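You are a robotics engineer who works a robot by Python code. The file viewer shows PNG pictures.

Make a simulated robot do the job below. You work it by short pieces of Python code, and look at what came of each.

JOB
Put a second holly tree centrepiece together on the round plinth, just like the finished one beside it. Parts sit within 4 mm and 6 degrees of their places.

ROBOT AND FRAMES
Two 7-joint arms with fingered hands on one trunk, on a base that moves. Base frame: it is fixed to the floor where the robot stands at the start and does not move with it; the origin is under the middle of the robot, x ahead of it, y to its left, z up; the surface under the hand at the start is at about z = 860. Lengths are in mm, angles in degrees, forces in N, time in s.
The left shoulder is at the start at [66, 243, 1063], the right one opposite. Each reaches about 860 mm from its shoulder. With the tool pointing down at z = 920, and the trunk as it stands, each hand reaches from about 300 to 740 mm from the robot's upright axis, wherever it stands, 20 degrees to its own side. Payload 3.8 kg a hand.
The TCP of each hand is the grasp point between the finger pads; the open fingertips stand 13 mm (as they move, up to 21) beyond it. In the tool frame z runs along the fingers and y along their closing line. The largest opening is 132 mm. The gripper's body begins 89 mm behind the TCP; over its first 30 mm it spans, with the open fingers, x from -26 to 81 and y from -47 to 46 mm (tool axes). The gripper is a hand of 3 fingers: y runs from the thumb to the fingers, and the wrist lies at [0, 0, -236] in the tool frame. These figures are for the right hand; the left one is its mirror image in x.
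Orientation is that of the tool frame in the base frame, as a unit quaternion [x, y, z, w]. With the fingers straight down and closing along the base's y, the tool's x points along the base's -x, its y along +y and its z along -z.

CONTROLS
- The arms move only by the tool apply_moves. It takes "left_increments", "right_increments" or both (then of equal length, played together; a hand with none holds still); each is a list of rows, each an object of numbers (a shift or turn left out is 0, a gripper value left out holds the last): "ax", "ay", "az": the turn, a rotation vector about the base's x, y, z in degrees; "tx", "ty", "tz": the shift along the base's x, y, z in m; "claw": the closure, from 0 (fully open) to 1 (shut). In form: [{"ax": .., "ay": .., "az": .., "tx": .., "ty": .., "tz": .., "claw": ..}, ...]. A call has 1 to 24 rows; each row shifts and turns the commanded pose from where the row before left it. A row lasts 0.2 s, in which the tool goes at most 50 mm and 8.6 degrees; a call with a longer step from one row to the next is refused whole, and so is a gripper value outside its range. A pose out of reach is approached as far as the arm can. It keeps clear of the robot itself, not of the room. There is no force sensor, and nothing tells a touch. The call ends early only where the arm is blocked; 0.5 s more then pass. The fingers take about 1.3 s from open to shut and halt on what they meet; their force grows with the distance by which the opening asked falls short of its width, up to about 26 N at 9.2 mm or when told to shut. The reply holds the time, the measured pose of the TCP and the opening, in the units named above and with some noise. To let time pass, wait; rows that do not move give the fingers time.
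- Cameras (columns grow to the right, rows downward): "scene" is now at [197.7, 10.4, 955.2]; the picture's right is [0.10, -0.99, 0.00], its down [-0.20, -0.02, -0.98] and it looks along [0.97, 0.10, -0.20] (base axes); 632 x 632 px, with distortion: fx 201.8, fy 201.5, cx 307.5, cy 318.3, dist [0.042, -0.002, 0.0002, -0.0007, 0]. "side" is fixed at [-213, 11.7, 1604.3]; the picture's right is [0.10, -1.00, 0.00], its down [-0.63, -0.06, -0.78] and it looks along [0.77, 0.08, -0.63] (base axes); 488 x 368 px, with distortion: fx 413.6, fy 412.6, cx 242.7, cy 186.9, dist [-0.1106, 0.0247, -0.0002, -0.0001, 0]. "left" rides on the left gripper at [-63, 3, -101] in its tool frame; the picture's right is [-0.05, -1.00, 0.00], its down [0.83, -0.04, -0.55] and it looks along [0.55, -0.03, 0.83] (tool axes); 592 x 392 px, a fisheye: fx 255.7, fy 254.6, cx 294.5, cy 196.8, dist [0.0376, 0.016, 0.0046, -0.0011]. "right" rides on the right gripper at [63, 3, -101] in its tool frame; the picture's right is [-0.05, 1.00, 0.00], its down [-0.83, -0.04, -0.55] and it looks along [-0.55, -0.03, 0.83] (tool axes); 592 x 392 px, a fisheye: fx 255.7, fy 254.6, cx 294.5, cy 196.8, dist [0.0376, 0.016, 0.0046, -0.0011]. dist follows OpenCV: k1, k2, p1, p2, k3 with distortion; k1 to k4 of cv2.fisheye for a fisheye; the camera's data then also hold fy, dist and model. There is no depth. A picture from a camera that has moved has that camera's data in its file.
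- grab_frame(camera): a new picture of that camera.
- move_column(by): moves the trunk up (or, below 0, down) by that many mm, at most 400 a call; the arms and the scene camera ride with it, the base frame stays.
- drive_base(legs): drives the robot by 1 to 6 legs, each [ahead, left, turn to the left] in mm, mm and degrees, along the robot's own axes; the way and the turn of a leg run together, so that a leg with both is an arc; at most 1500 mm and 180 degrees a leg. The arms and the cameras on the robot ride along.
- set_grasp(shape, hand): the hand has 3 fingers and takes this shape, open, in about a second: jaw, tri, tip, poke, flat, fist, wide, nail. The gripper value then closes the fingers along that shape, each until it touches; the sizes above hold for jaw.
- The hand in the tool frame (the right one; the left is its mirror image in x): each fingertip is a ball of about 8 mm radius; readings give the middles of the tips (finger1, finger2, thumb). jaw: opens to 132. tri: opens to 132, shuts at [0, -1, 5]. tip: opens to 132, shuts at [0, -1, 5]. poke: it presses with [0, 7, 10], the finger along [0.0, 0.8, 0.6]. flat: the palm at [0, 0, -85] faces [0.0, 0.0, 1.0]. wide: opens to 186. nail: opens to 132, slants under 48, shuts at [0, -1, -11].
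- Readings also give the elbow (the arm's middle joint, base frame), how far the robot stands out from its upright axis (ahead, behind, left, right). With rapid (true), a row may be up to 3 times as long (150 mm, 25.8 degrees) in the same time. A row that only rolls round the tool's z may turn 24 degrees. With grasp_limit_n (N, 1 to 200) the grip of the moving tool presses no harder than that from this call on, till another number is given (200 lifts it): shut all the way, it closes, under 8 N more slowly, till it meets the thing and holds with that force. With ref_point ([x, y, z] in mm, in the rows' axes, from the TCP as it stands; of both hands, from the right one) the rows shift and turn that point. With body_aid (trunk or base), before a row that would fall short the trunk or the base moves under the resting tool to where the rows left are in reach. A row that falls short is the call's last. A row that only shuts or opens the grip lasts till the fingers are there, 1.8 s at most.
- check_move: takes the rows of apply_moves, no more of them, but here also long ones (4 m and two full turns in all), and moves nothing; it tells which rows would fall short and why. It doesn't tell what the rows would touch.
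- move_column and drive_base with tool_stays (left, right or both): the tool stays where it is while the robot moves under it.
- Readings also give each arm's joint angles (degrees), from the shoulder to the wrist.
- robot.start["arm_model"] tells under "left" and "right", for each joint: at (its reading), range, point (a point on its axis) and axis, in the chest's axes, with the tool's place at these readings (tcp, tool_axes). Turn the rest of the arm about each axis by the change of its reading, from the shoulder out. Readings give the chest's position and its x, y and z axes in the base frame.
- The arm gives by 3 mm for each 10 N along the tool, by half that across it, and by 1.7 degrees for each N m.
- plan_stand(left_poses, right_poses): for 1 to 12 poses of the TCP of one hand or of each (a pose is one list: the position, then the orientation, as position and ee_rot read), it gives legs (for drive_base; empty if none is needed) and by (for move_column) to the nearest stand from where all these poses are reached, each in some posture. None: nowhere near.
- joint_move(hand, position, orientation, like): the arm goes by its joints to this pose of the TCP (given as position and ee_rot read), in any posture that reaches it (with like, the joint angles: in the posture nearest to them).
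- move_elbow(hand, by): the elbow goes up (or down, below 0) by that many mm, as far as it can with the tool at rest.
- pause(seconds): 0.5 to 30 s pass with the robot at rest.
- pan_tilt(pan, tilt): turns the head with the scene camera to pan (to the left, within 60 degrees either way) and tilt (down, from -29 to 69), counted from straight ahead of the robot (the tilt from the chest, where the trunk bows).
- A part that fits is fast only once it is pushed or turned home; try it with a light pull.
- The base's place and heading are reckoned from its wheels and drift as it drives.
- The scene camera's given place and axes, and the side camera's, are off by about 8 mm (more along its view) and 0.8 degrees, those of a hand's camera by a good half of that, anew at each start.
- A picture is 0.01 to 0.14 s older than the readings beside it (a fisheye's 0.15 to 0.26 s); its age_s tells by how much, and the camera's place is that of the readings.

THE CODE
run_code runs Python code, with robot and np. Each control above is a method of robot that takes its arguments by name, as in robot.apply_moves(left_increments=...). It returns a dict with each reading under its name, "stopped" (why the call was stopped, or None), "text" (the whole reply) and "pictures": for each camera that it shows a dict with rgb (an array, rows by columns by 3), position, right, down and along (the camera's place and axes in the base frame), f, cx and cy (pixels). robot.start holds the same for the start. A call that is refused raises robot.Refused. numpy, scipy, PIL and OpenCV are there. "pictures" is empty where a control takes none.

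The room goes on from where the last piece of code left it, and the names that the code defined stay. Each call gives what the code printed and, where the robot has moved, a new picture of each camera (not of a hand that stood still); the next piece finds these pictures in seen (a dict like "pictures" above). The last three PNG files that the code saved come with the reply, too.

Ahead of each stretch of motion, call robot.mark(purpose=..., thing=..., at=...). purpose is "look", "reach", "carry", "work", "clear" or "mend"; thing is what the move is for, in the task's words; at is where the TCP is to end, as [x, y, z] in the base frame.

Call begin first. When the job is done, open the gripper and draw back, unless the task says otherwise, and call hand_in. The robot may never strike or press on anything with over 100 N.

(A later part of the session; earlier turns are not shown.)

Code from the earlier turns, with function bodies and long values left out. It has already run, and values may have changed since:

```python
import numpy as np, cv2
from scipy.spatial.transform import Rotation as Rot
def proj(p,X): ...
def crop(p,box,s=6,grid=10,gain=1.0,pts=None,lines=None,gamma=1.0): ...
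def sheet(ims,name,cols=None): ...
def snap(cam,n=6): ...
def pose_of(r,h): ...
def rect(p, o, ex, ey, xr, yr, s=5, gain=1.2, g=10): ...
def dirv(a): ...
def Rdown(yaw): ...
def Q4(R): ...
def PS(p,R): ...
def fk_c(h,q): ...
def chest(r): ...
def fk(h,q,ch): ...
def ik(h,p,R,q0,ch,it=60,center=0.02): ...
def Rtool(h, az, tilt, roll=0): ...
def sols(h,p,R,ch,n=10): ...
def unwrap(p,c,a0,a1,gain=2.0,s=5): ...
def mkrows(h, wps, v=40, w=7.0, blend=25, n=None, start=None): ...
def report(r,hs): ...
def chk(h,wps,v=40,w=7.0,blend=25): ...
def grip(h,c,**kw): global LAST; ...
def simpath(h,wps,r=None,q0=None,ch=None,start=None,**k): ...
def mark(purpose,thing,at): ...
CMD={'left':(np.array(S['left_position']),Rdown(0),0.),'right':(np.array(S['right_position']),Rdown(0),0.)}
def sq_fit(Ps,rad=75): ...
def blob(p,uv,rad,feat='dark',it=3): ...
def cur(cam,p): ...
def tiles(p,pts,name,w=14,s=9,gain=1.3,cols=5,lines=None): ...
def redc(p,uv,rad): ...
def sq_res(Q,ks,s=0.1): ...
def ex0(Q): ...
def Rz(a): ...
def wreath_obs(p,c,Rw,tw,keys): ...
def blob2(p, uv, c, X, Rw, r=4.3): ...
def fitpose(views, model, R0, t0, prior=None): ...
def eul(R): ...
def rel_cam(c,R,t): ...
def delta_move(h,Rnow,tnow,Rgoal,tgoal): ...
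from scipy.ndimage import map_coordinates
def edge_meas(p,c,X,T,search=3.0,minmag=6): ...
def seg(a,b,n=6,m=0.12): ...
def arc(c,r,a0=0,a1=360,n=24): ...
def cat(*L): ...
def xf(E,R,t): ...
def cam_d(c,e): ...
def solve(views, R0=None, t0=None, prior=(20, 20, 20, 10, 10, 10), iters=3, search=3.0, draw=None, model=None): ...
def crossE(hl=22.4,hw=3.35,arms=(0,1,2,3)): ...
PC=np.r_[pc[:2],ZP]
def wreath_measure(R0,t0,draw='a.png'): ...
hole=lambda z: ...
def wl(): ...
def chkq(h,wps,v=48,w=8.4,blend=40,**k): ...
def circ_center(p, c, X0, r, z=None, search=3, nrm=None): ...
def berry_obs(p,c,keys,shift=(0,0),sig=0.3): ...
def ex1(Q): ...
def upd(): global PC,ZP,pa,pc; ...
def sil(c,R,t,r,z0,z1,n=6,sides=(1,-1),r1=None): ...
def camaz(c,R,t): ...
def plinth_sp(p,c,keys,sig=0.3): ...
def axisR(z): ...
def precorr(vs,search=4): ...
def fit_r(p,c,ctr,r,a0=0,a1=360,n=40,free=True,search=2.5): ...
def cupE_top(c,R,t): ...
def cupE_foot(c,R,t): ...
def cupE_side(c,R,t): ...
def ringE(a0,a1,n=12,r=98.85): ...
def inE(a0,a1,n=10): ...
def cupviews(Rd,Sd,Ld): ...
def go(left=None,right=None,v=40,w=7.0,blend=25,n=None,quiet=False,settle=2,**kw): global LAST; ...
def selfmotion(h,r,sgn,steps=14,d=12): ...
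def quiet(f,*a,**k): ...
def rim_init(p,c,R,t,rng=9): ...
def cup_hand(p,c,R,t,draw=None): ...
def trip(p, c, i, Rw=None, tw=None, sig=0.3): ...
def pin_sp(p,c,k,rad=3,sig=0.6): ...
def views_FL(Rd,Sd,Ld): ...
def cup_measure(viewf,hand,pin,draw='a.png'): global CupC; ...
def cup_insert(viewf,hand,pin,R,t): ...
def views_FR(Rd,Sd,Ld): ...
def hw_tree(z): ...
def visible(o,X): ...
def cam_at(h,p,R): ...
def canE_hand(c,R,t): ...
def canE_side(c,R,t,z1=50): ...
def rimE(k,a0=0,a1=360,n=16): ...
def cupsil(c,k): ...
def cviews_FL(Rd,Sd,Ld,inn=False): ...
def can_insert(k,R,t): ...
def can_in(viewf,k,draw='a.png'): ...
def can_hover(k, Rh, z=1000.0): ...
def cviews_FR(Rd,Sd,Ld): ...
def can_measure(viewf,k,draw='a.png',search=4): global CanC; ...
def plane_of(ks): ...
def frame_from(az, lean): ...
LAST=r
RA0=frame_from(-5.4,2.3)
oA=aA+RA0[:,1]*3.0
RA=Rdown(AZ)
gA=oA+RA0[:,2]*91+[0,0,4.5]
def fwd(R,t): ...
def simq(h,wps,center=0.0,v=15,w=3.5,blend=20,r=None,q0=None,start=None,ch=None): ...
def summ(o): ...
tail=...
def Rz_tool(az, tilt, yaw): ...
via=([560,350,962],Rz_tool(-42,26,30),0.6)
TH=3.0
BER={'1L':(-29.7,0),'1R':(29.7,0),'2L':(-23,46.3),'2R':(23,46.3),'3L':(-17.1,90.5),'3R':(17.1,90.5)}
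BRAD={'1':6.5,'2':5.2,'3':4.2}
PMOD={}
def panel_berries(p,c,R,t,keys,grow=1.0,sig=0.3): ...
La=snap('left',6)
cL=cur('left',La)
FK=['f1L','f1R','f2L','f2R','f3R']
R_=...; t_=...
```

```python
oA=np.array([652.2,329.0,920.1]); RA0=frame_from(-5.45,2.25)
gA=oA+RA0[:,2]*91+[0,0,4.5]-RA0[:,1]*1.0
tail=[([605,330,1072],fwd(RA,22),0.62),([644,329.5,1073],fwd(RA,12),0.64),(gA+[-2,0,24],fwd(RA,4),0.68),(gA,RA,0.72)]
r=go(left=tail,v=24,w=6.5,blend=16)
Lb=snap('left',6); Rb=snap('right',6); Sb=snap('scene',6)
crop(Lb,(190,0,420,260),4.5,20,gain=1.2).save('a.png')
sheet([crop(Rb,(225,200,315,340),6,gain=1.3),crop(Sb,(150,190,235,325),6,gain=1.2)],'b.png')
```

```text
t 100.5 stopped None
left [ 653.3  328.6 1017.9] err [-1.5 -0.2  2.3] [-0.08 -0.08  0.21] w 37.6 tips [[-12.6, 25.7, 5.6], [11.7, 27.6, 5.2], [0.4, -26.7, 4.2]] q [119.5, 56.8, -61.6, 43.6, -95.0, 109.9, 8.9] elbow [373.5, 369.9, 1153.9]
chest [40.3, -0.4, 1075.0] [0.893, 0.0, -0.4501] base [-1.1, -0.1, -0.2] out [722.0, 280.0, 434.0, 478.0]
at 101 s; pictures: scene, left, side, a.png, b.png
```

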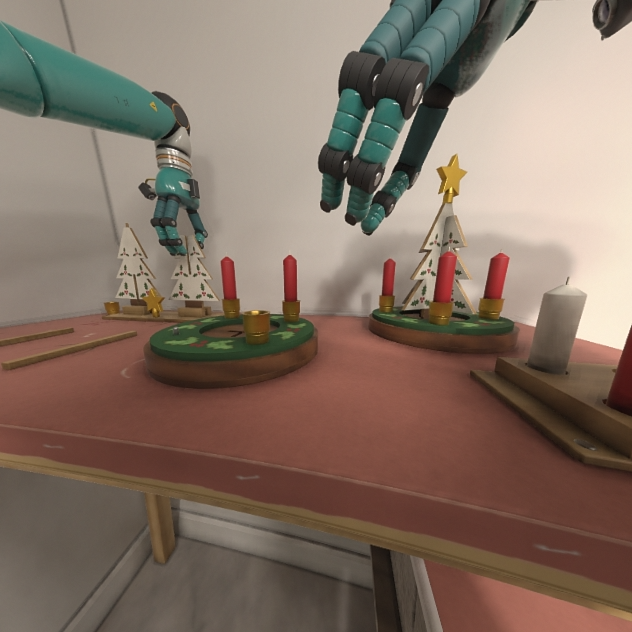

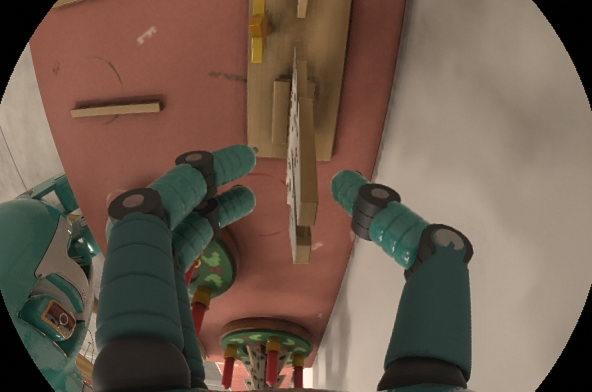

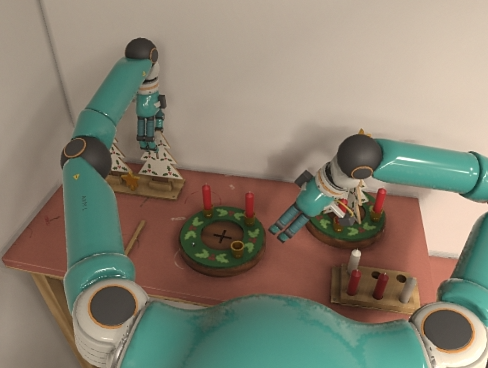

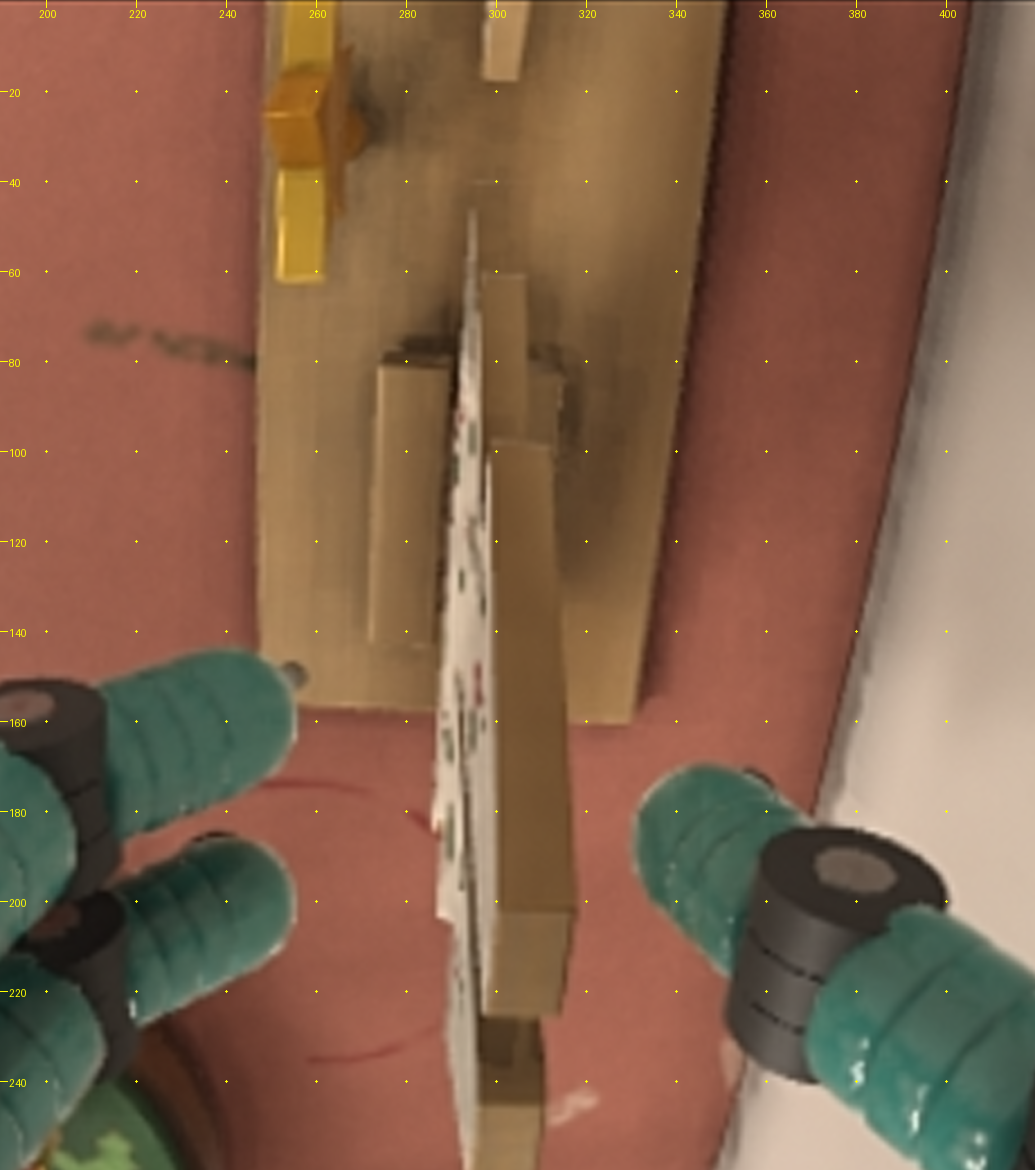

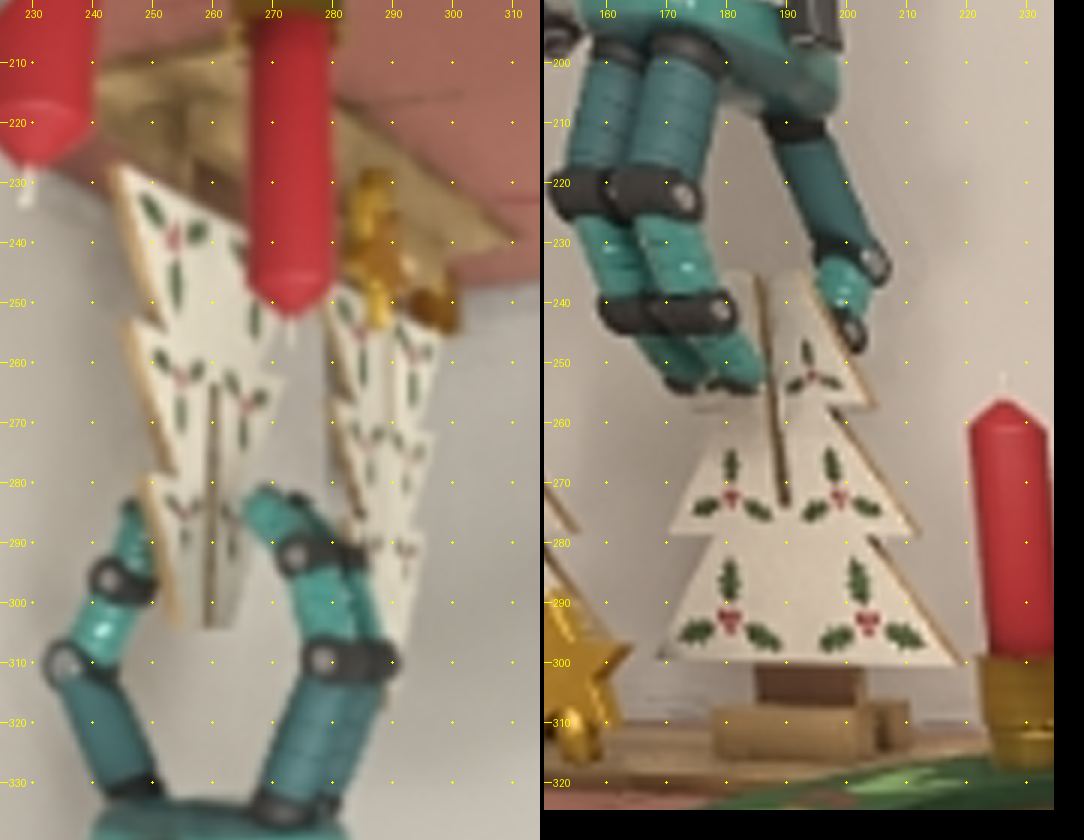

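```python
import inspect
from PIL import Image
L0=snap('left',4); R0_=snap('right',4); S0=snap('scene',4); D0=snap('side',4)
def sv(p,name,s=2):
    im=Image.fromarray(np.clip(p['rgb'],0,255).astype(np.uint8)); im=im.resize((im.width*s,im.height*s),Image.BICUBIC); im.save(name)
sv(L0,'l.png'); sv(R0_,'r.png'); sv(D0,'d.png')
print(LAST['left_fingertips'], LAST['left_position'], LAST['left_grip_width'])
print(PMOD)
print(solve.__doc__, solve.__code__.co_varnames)
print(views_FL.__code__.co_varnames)
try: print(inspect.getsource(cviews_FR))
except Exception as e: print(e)
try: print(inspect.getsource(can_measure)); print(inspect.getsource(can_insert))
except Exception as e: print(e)
```

```text
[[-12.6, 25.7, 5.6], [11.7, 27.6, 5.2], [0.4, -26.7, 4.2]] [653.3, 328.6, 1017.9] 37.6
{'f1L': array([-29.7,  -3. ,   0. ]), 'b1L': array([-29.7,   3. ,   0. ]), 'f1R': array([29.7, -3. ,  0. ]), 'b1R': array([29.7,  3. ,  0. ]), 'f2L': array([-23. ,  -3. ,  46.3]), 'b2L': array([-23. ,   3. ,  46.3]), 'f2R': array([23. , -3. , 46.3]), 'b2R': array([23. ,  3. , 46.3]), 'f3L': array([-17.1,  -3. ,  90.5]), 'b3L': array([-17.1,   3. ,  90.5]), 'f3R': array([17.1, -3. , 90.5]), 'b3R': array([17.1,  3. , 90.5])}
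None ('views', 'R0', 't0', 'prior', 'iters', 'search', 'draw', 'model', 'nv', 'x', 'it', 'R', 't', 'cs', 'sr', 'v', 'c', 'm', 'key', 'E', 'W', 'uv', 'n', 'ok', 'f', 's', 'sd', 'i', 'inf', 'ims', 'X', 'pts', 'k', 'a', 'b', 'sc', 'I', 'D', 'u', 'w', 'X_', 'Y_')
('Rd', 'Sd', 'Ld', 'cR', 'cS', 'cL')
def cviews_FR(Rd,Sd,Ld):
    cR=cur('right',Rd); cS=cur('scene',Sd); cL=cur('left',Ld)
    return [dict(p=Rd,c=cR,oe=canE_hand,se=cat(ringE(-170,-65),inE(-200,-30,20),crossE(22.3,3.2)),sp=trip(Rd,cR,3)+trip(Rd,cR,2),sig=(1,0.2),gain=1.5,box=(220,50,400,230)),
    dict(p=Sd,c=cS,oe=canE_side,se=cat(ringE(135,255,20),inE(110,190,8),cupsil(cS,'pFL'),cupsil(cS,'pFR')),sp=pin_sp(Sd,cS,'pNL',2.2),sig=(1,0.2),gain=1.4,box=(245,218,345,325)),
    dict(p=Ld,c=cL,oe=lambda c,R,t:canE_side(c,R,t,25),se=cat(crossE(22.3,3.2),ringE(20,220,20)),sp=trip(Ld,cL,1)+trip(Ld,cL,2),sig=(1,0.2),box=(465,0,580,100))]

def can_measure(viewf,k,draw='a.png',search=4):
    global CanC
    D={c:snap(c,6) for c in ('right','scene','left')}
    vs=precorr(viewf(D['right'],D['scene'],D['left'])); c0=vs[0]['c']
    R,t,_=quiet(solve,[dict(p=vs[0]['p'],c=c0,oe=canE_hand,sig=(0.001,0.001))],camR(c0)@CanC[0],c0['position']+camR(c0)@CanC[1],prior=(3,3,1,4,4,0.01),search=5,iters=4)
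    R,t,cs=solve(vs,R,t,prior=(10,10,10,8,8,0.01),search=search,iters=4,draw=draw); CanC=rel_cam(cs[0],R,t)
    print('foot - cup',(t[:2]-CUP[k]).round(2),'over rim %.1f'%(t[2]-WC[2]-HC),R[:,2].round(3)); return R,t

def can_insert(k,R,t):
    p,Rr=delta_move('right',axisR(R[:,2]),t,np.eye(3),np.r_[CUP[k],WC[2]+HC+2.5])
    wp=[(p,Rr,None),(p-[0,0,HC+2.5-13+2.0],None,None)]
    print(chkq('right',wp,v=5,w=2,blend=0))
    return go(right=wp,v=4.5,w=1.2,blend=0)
at 101 s; pictures: l.png, r.png, d.png
```

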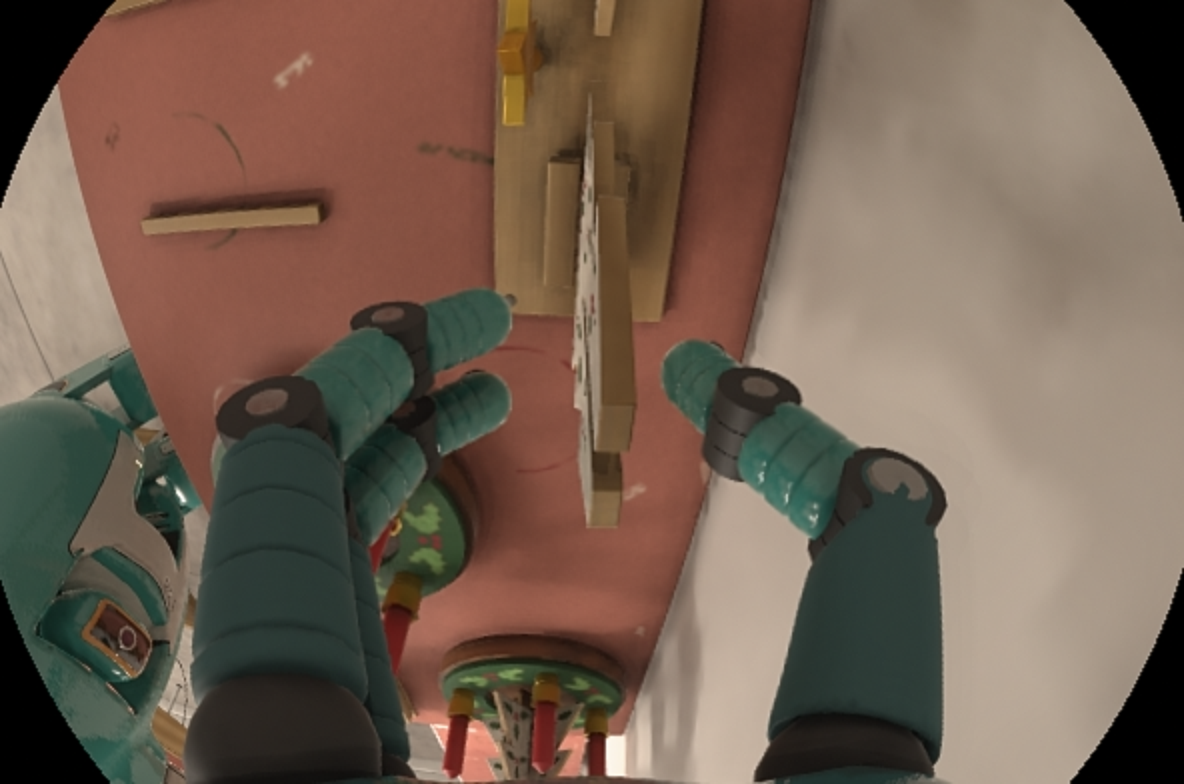

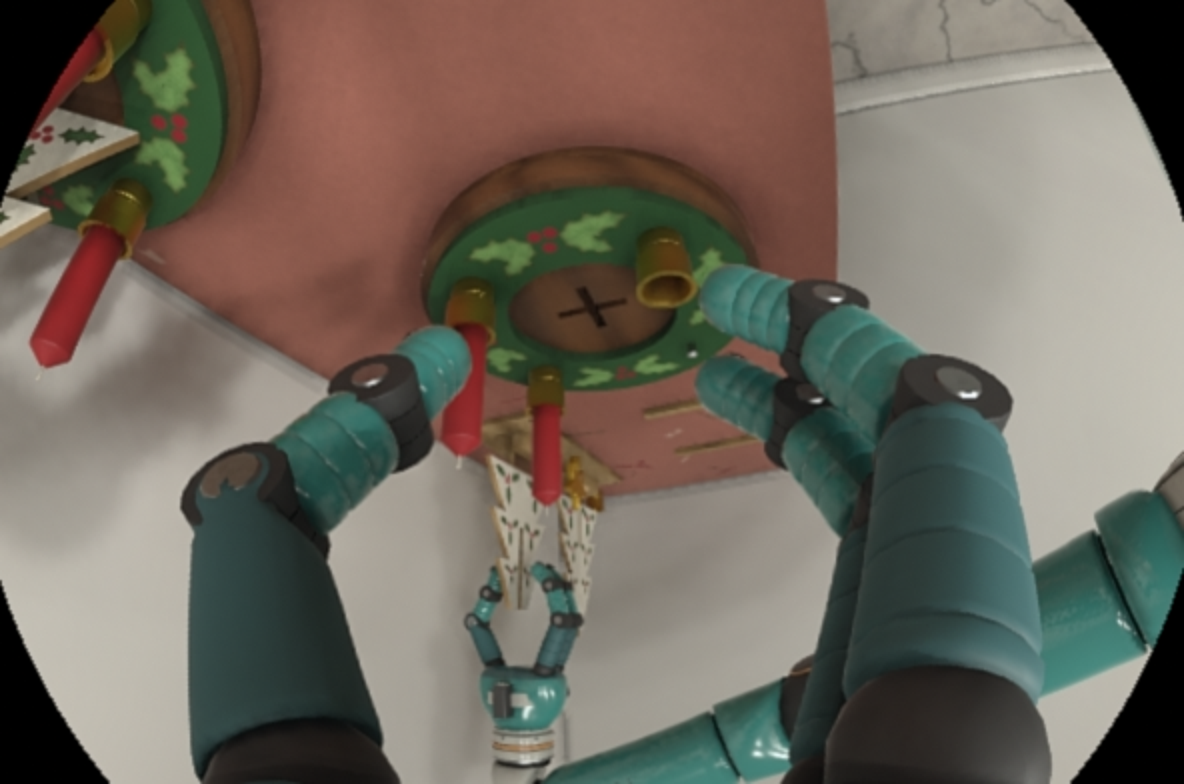

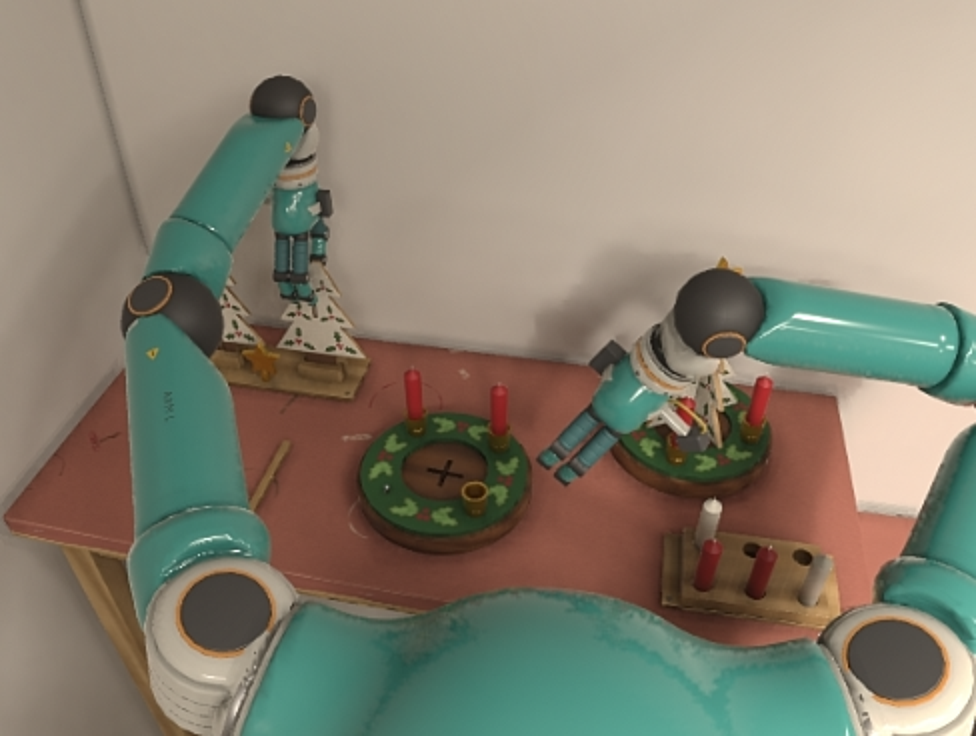

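```python
p,R,c=CMD['left']
mark('reach','tree panel with the slot from the top',p+[1.8,-0.15,0])
r=go(left=[(p+[1.8,-0.15,0],None,0.84)],n=1,settle=0,quiet=True)
r=grip('left',1.0)
print(r['left_position'],r['left_grip_width'],r['left_fingertips'],r['left_joint angles'])
L1=snap('left',4); R1=snap('right',4); S1=snap('scene',4)
sv(L1,'l.png')
```

```text
t 102.7 stopped None
left [ 656.3  329.4 1016.8] err [-0.3  0.8  1.2] [-0.25 -0.07  0.29] w 0.0 tips [[-12.2, 5.0, 3.9], [12.6, 4.4, 5.1], [0.5, -8.1, 3.4]] q [119.8, 56.2, -61.8, 42.4, -95.3, 109.8, 8.2] elbow [375.9, 367.1, 1151.6]
chest [40.4, -0.5, 1075.0] [0.8929, 0.0, -0.4502] base [-1.1, -0.1, -0.2] out [711.0, 280.0, 430.0, 478.0]
[656.3, 329.4, 1016.8] 0.0 [[-12.2, 5.0, 3.9], [12.6, 4.4, 5.1], [0.5, -8.1, 3.4]] [119.8, 56.2, -61.8, 42.4, -95.3, 109.8, 8.2]
at 103 s; pictures: scene, left, side, l.png
```

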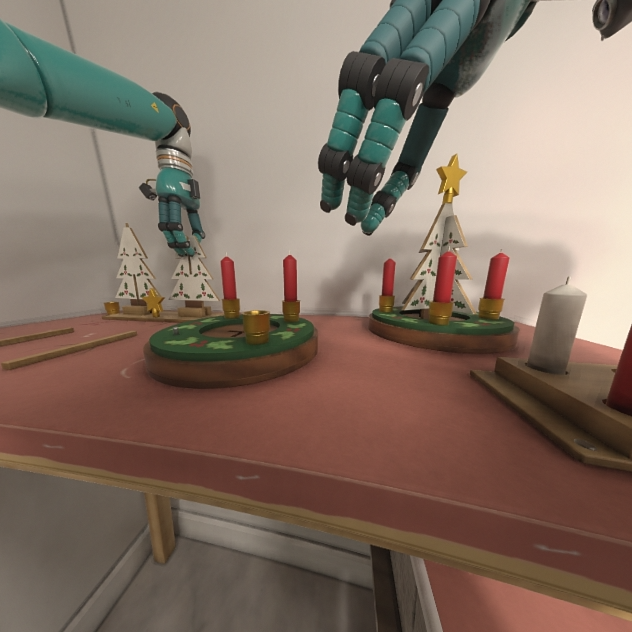

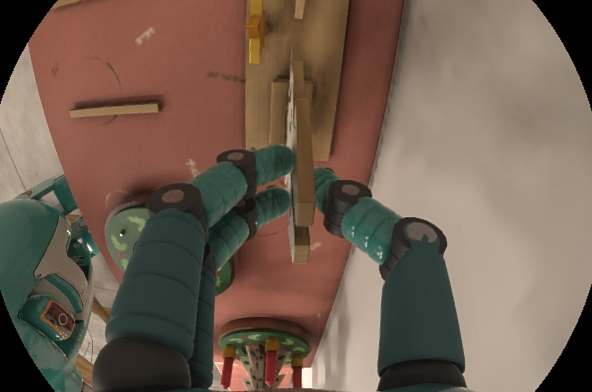

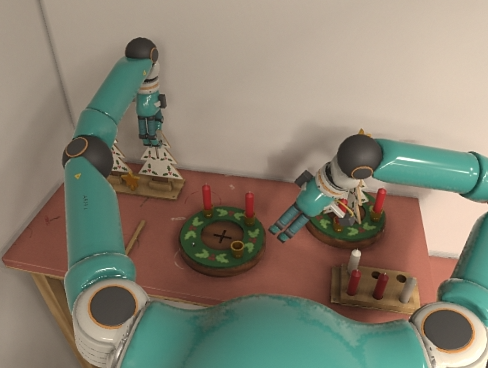

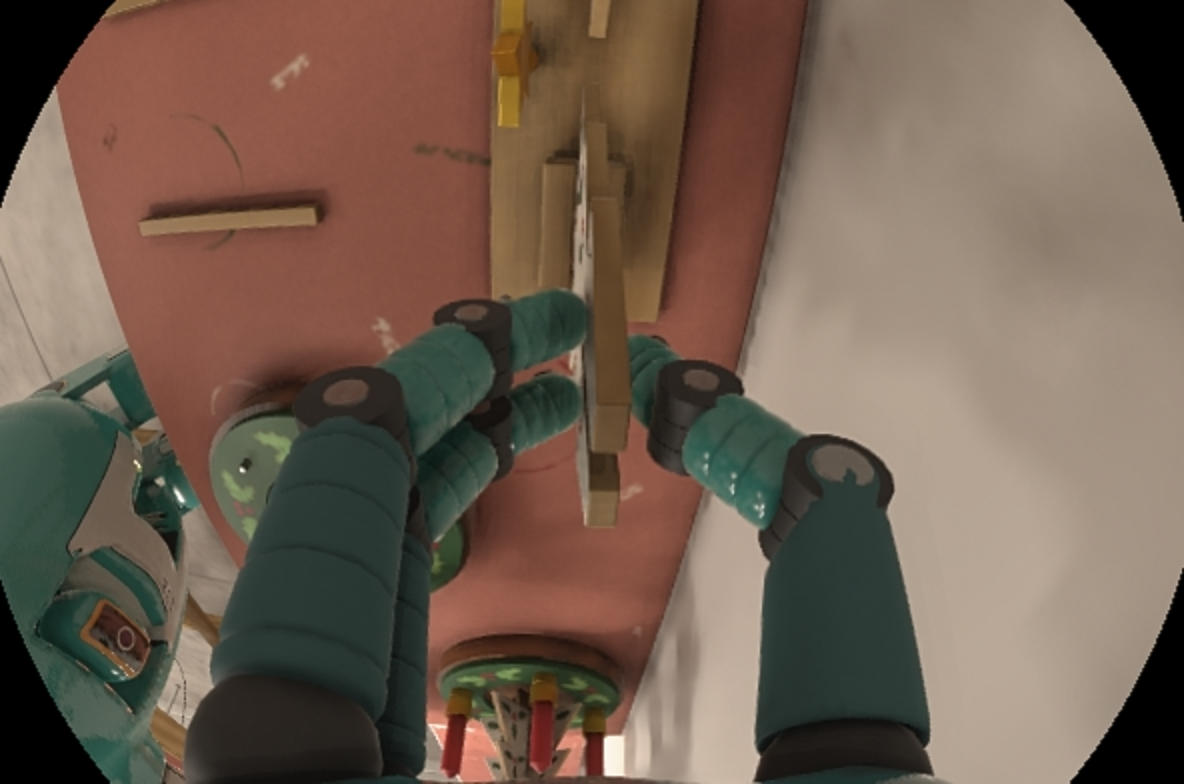

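```python
cL=cur('left',L1); cR=cur('right',R1); cS=cur('scene',S1)
p,R=pose_of(LAST,'left')
T=np.array(LAST['left_fingertips'])@R.T+p
print(T)
def ball(c,X,r=8):
    d=X-c['position']; d/=np.linalg.norm(d); a=np.cross(d,[0,0,1.]); a/=np.linalg.norm(a); b=np.cross(d,a)
    th=np.linspace(0,2*np.pi,40); return proj(c,X+r*np.outer(np.cos(th),a)+r*np.outer(np.sin(th),b))
ims=[crop(L1,(240,120,370,250),s=6,grid=0,gain=1.5,pts=np.vstack([ball(cL,X) for X in T])),
     crop(L0,(240,120,370,250),s=6,grid=0,gain=1.5),
     crop(R1,(225,220,305,330),s=7,grid=0,gain=1.2,pts=np.vstack([ball(cR,X) for X in T])),
     crop(R0_,(225,220,305,330),s=7,grid=0,gain=1.2)]
sheet(ims,'a.png',2)
```

```text
[[ 652.41038775  341.97966657 1012.84109794]
 [ 650.80233396  317.21973799 1011.7456073 ]
 [ 664.32751346  328.16653357 1013.41509406]]
at 103 s; pictures: a.png
```

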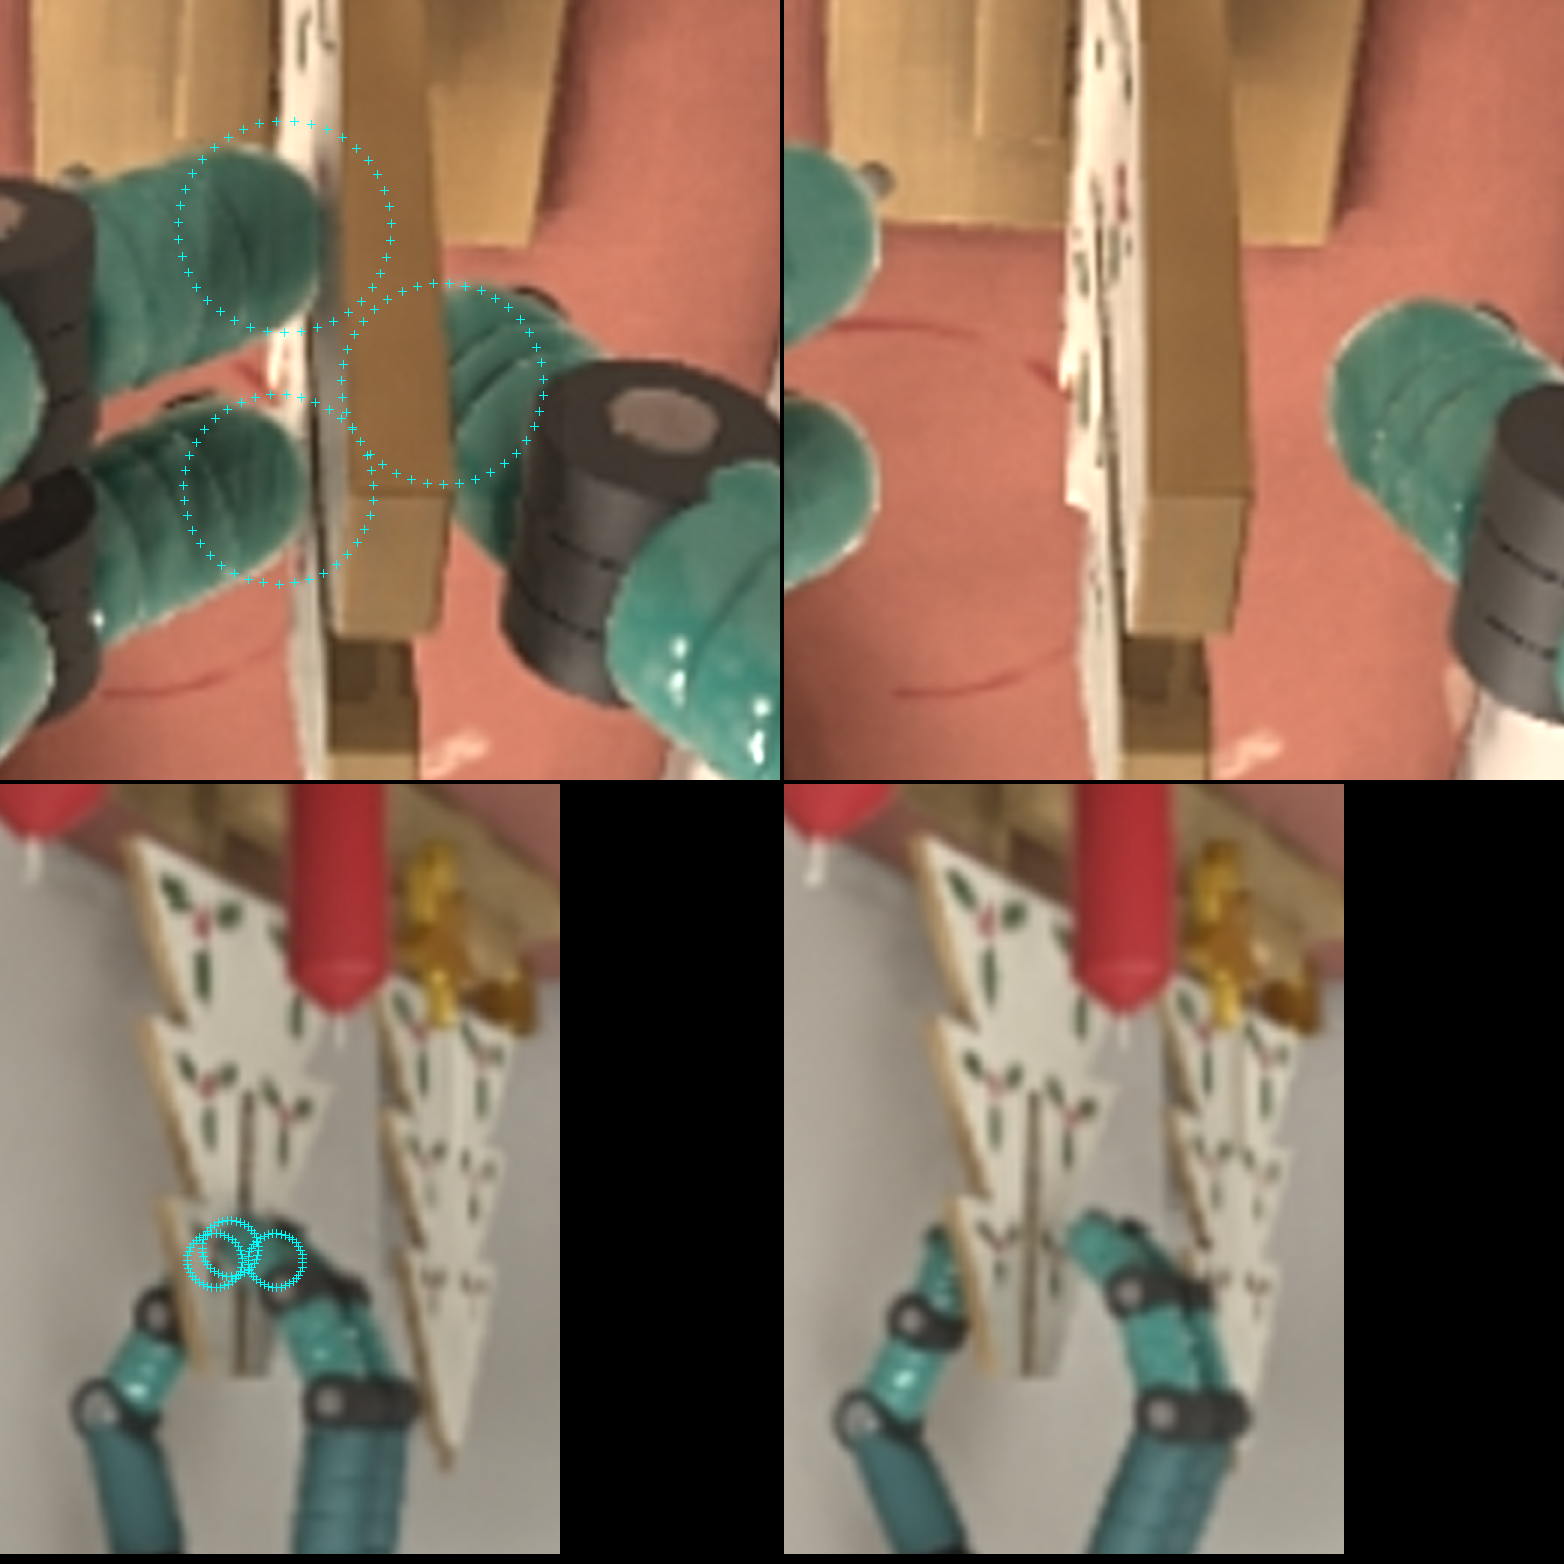

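```python
p,R,c=CMD['left']; print(p,c)
RA2=Rdown(80.4)
u80=np.array([np.cos(np.radians(80.41)),np.sin(np.radians(80.41)),0]); u10=np.array([u80[1],-u80[0],0])
hovA=np.r_[PC[:2],1046.]+u10*1.0
wpA=[(p+[0,0,34],R,None),(np.array([575,312,1062.]),None,None),(np.r_[(PC+u80*160)[:2],1062],RA2,None),(np.r_[(PC+u80*15)[:2],1062],RA2,None),(hovA,RA2,None)]
o=simq('left',wpA); print(summ(o))
print(chkq('left',wpA,v=35,w=5,blend=25))
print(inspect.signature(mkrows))
rows,cm=mkrows('left',wpA,30,5,30)
for q in cm: print(q[0].round(0))
```

```text
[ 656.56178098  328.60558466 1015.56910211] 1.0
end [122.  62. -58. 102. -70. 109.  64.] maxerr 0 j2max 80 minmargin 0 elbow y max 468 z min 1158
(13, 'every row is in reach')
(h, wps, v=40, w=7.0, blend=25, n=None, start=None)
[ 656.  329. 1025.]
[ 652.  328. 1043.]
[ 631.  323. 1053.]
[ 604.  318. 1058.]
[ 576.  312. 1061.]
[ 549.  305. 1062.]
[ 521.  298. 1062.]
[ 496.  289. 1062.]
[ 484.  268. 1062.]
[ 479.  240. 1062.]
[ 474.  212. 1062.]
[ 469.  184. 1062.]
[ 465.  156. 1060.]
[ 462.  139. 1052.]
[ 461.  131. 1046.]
at 103 s; pictures: scene, side
```

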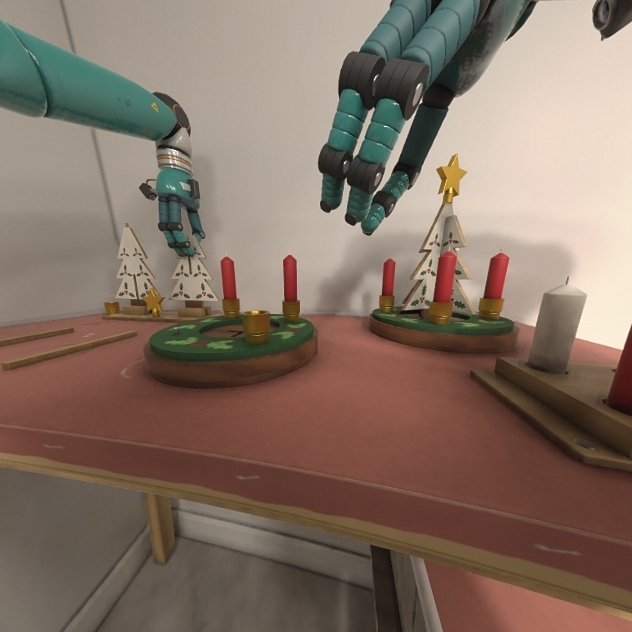

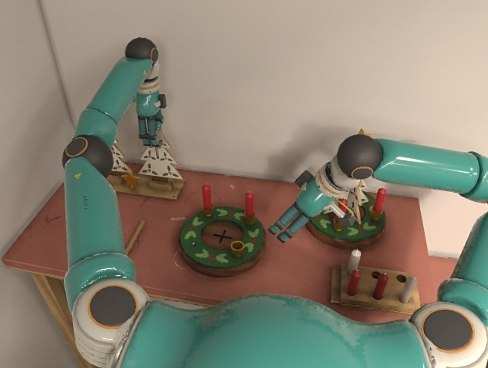

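```python
mark('carry','tree panel with the slot from the top',np.r_[PC[:2],1017])
r=go(left=[(p+[0,0,34],R,None)],v=14)
L2=snap('left',6); R2=snap('right',6); S2=snap('scene',6)
sheet([crop(L2,(230,10,370,290),s=4,grid=0,gain=1.3),crop(R2,(225,205,315,345),s=8,grid=0,gain=1.3),crop(S2,(140,200,240,330),s=8,grid=0,gain=1.2)],'a.png',3)
```

```text
t 104.2 stopped None
left [ 656.9  329.5 1050.8] err [0.3 0.9 1.2] [-0.25 -0.07  0.29] w 0.0 tips [[-12.2, 2.1, 2.4], [12.2, 1.7, 3.3], [0.8, -5.7, 1.5]] q [125.1, 53.2, -63.1, 34.1, -96.9, 112.4, 4.0] elbow [379.7, 342.7, 1175.0]
chest [40.3, -0.5, 1075.0] [0.8929, 0.0, -0.4502] base [-1.1, -0.1, -0.2] out [711.0, 280.0, 417.0, 478.0]
at 104 s; pictures: scene, left, side
```

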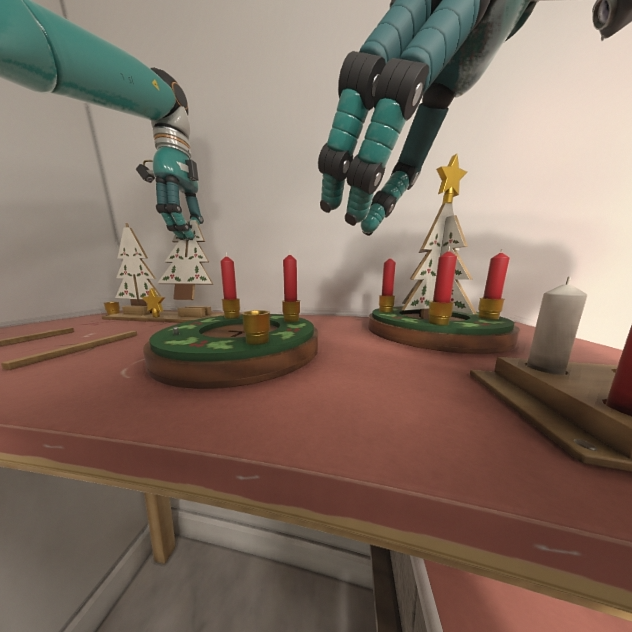

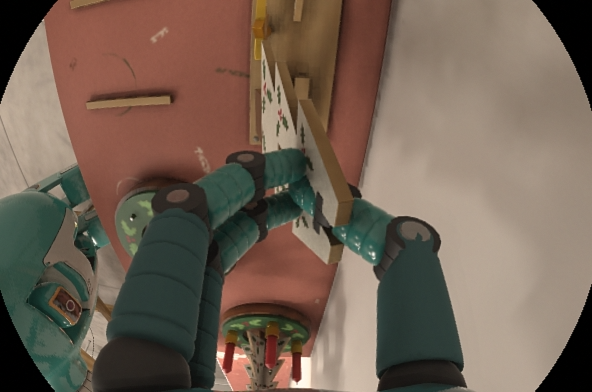

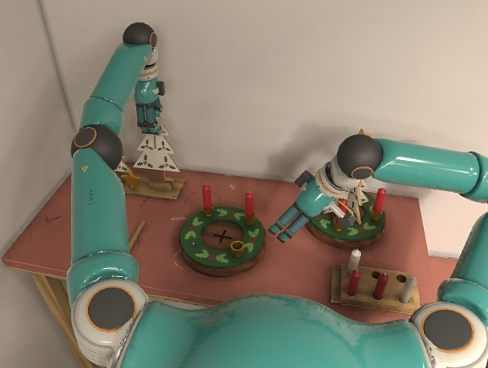

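```python
cL=cur('left',L2); cR=cur('right',R2); cS=cur('scene',S2)
p_,R_=pose_of(LAST,'left')
T=np.array(LAST['left_fingertips'])@R_.T+p_
sheet([crop(L2,(230,10,390,290),s=4,grid=20,gain=1.3),crop(R2,(225,205,315,345),s=8,grid=10,gain=1.3),crop(S2,(140,200,240,330),s=8,grid=10,gain=1.2)],'b.png',3)
crop(L2,(250,130,380,270),s=8,grid=0,gain=1.6).save('c.png')
```

```text
at 104 s; pictures: c.png
```

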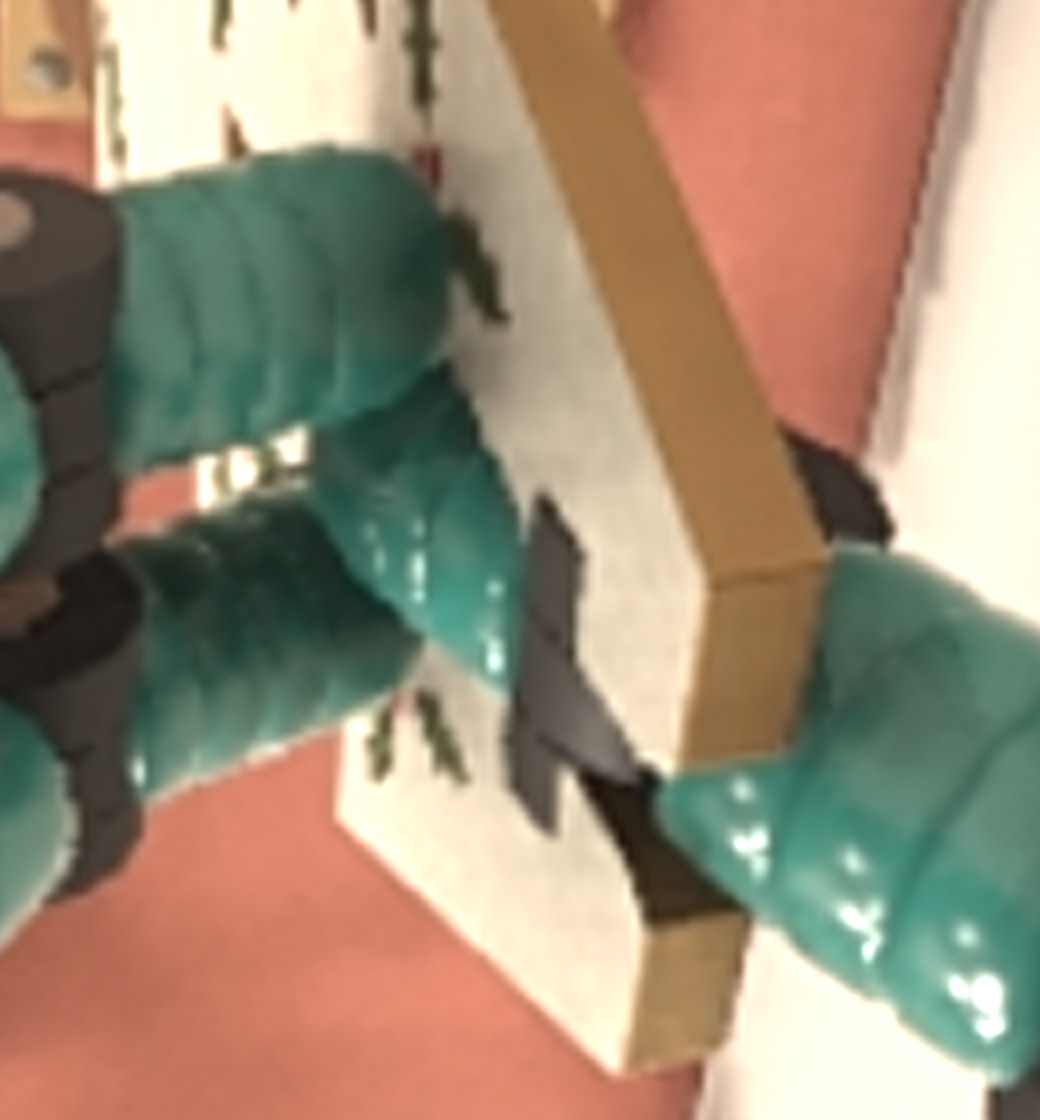

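View /tmp/b.png

```text
The path /tmp/b.png does not exist. Please provide a valid path.
```

```python
import os; print(os.getcwd())
I=[crop(L2,(230,10,390,290),s=4,grid=20,gain=1.3),crop(R2,(225,205,315,345),s=8,grid=10,gain=1.3),crop(S2,(140,200,240,330),s=8,grid=10,gain=1.2)]
I[0].save('a1.png'); I[1].save('a2.png'); I[2].save('a3.png')
```

```text
/workdir/runs/start0
at 104 s; pictures: a1.png, a2.png, a3.png
```

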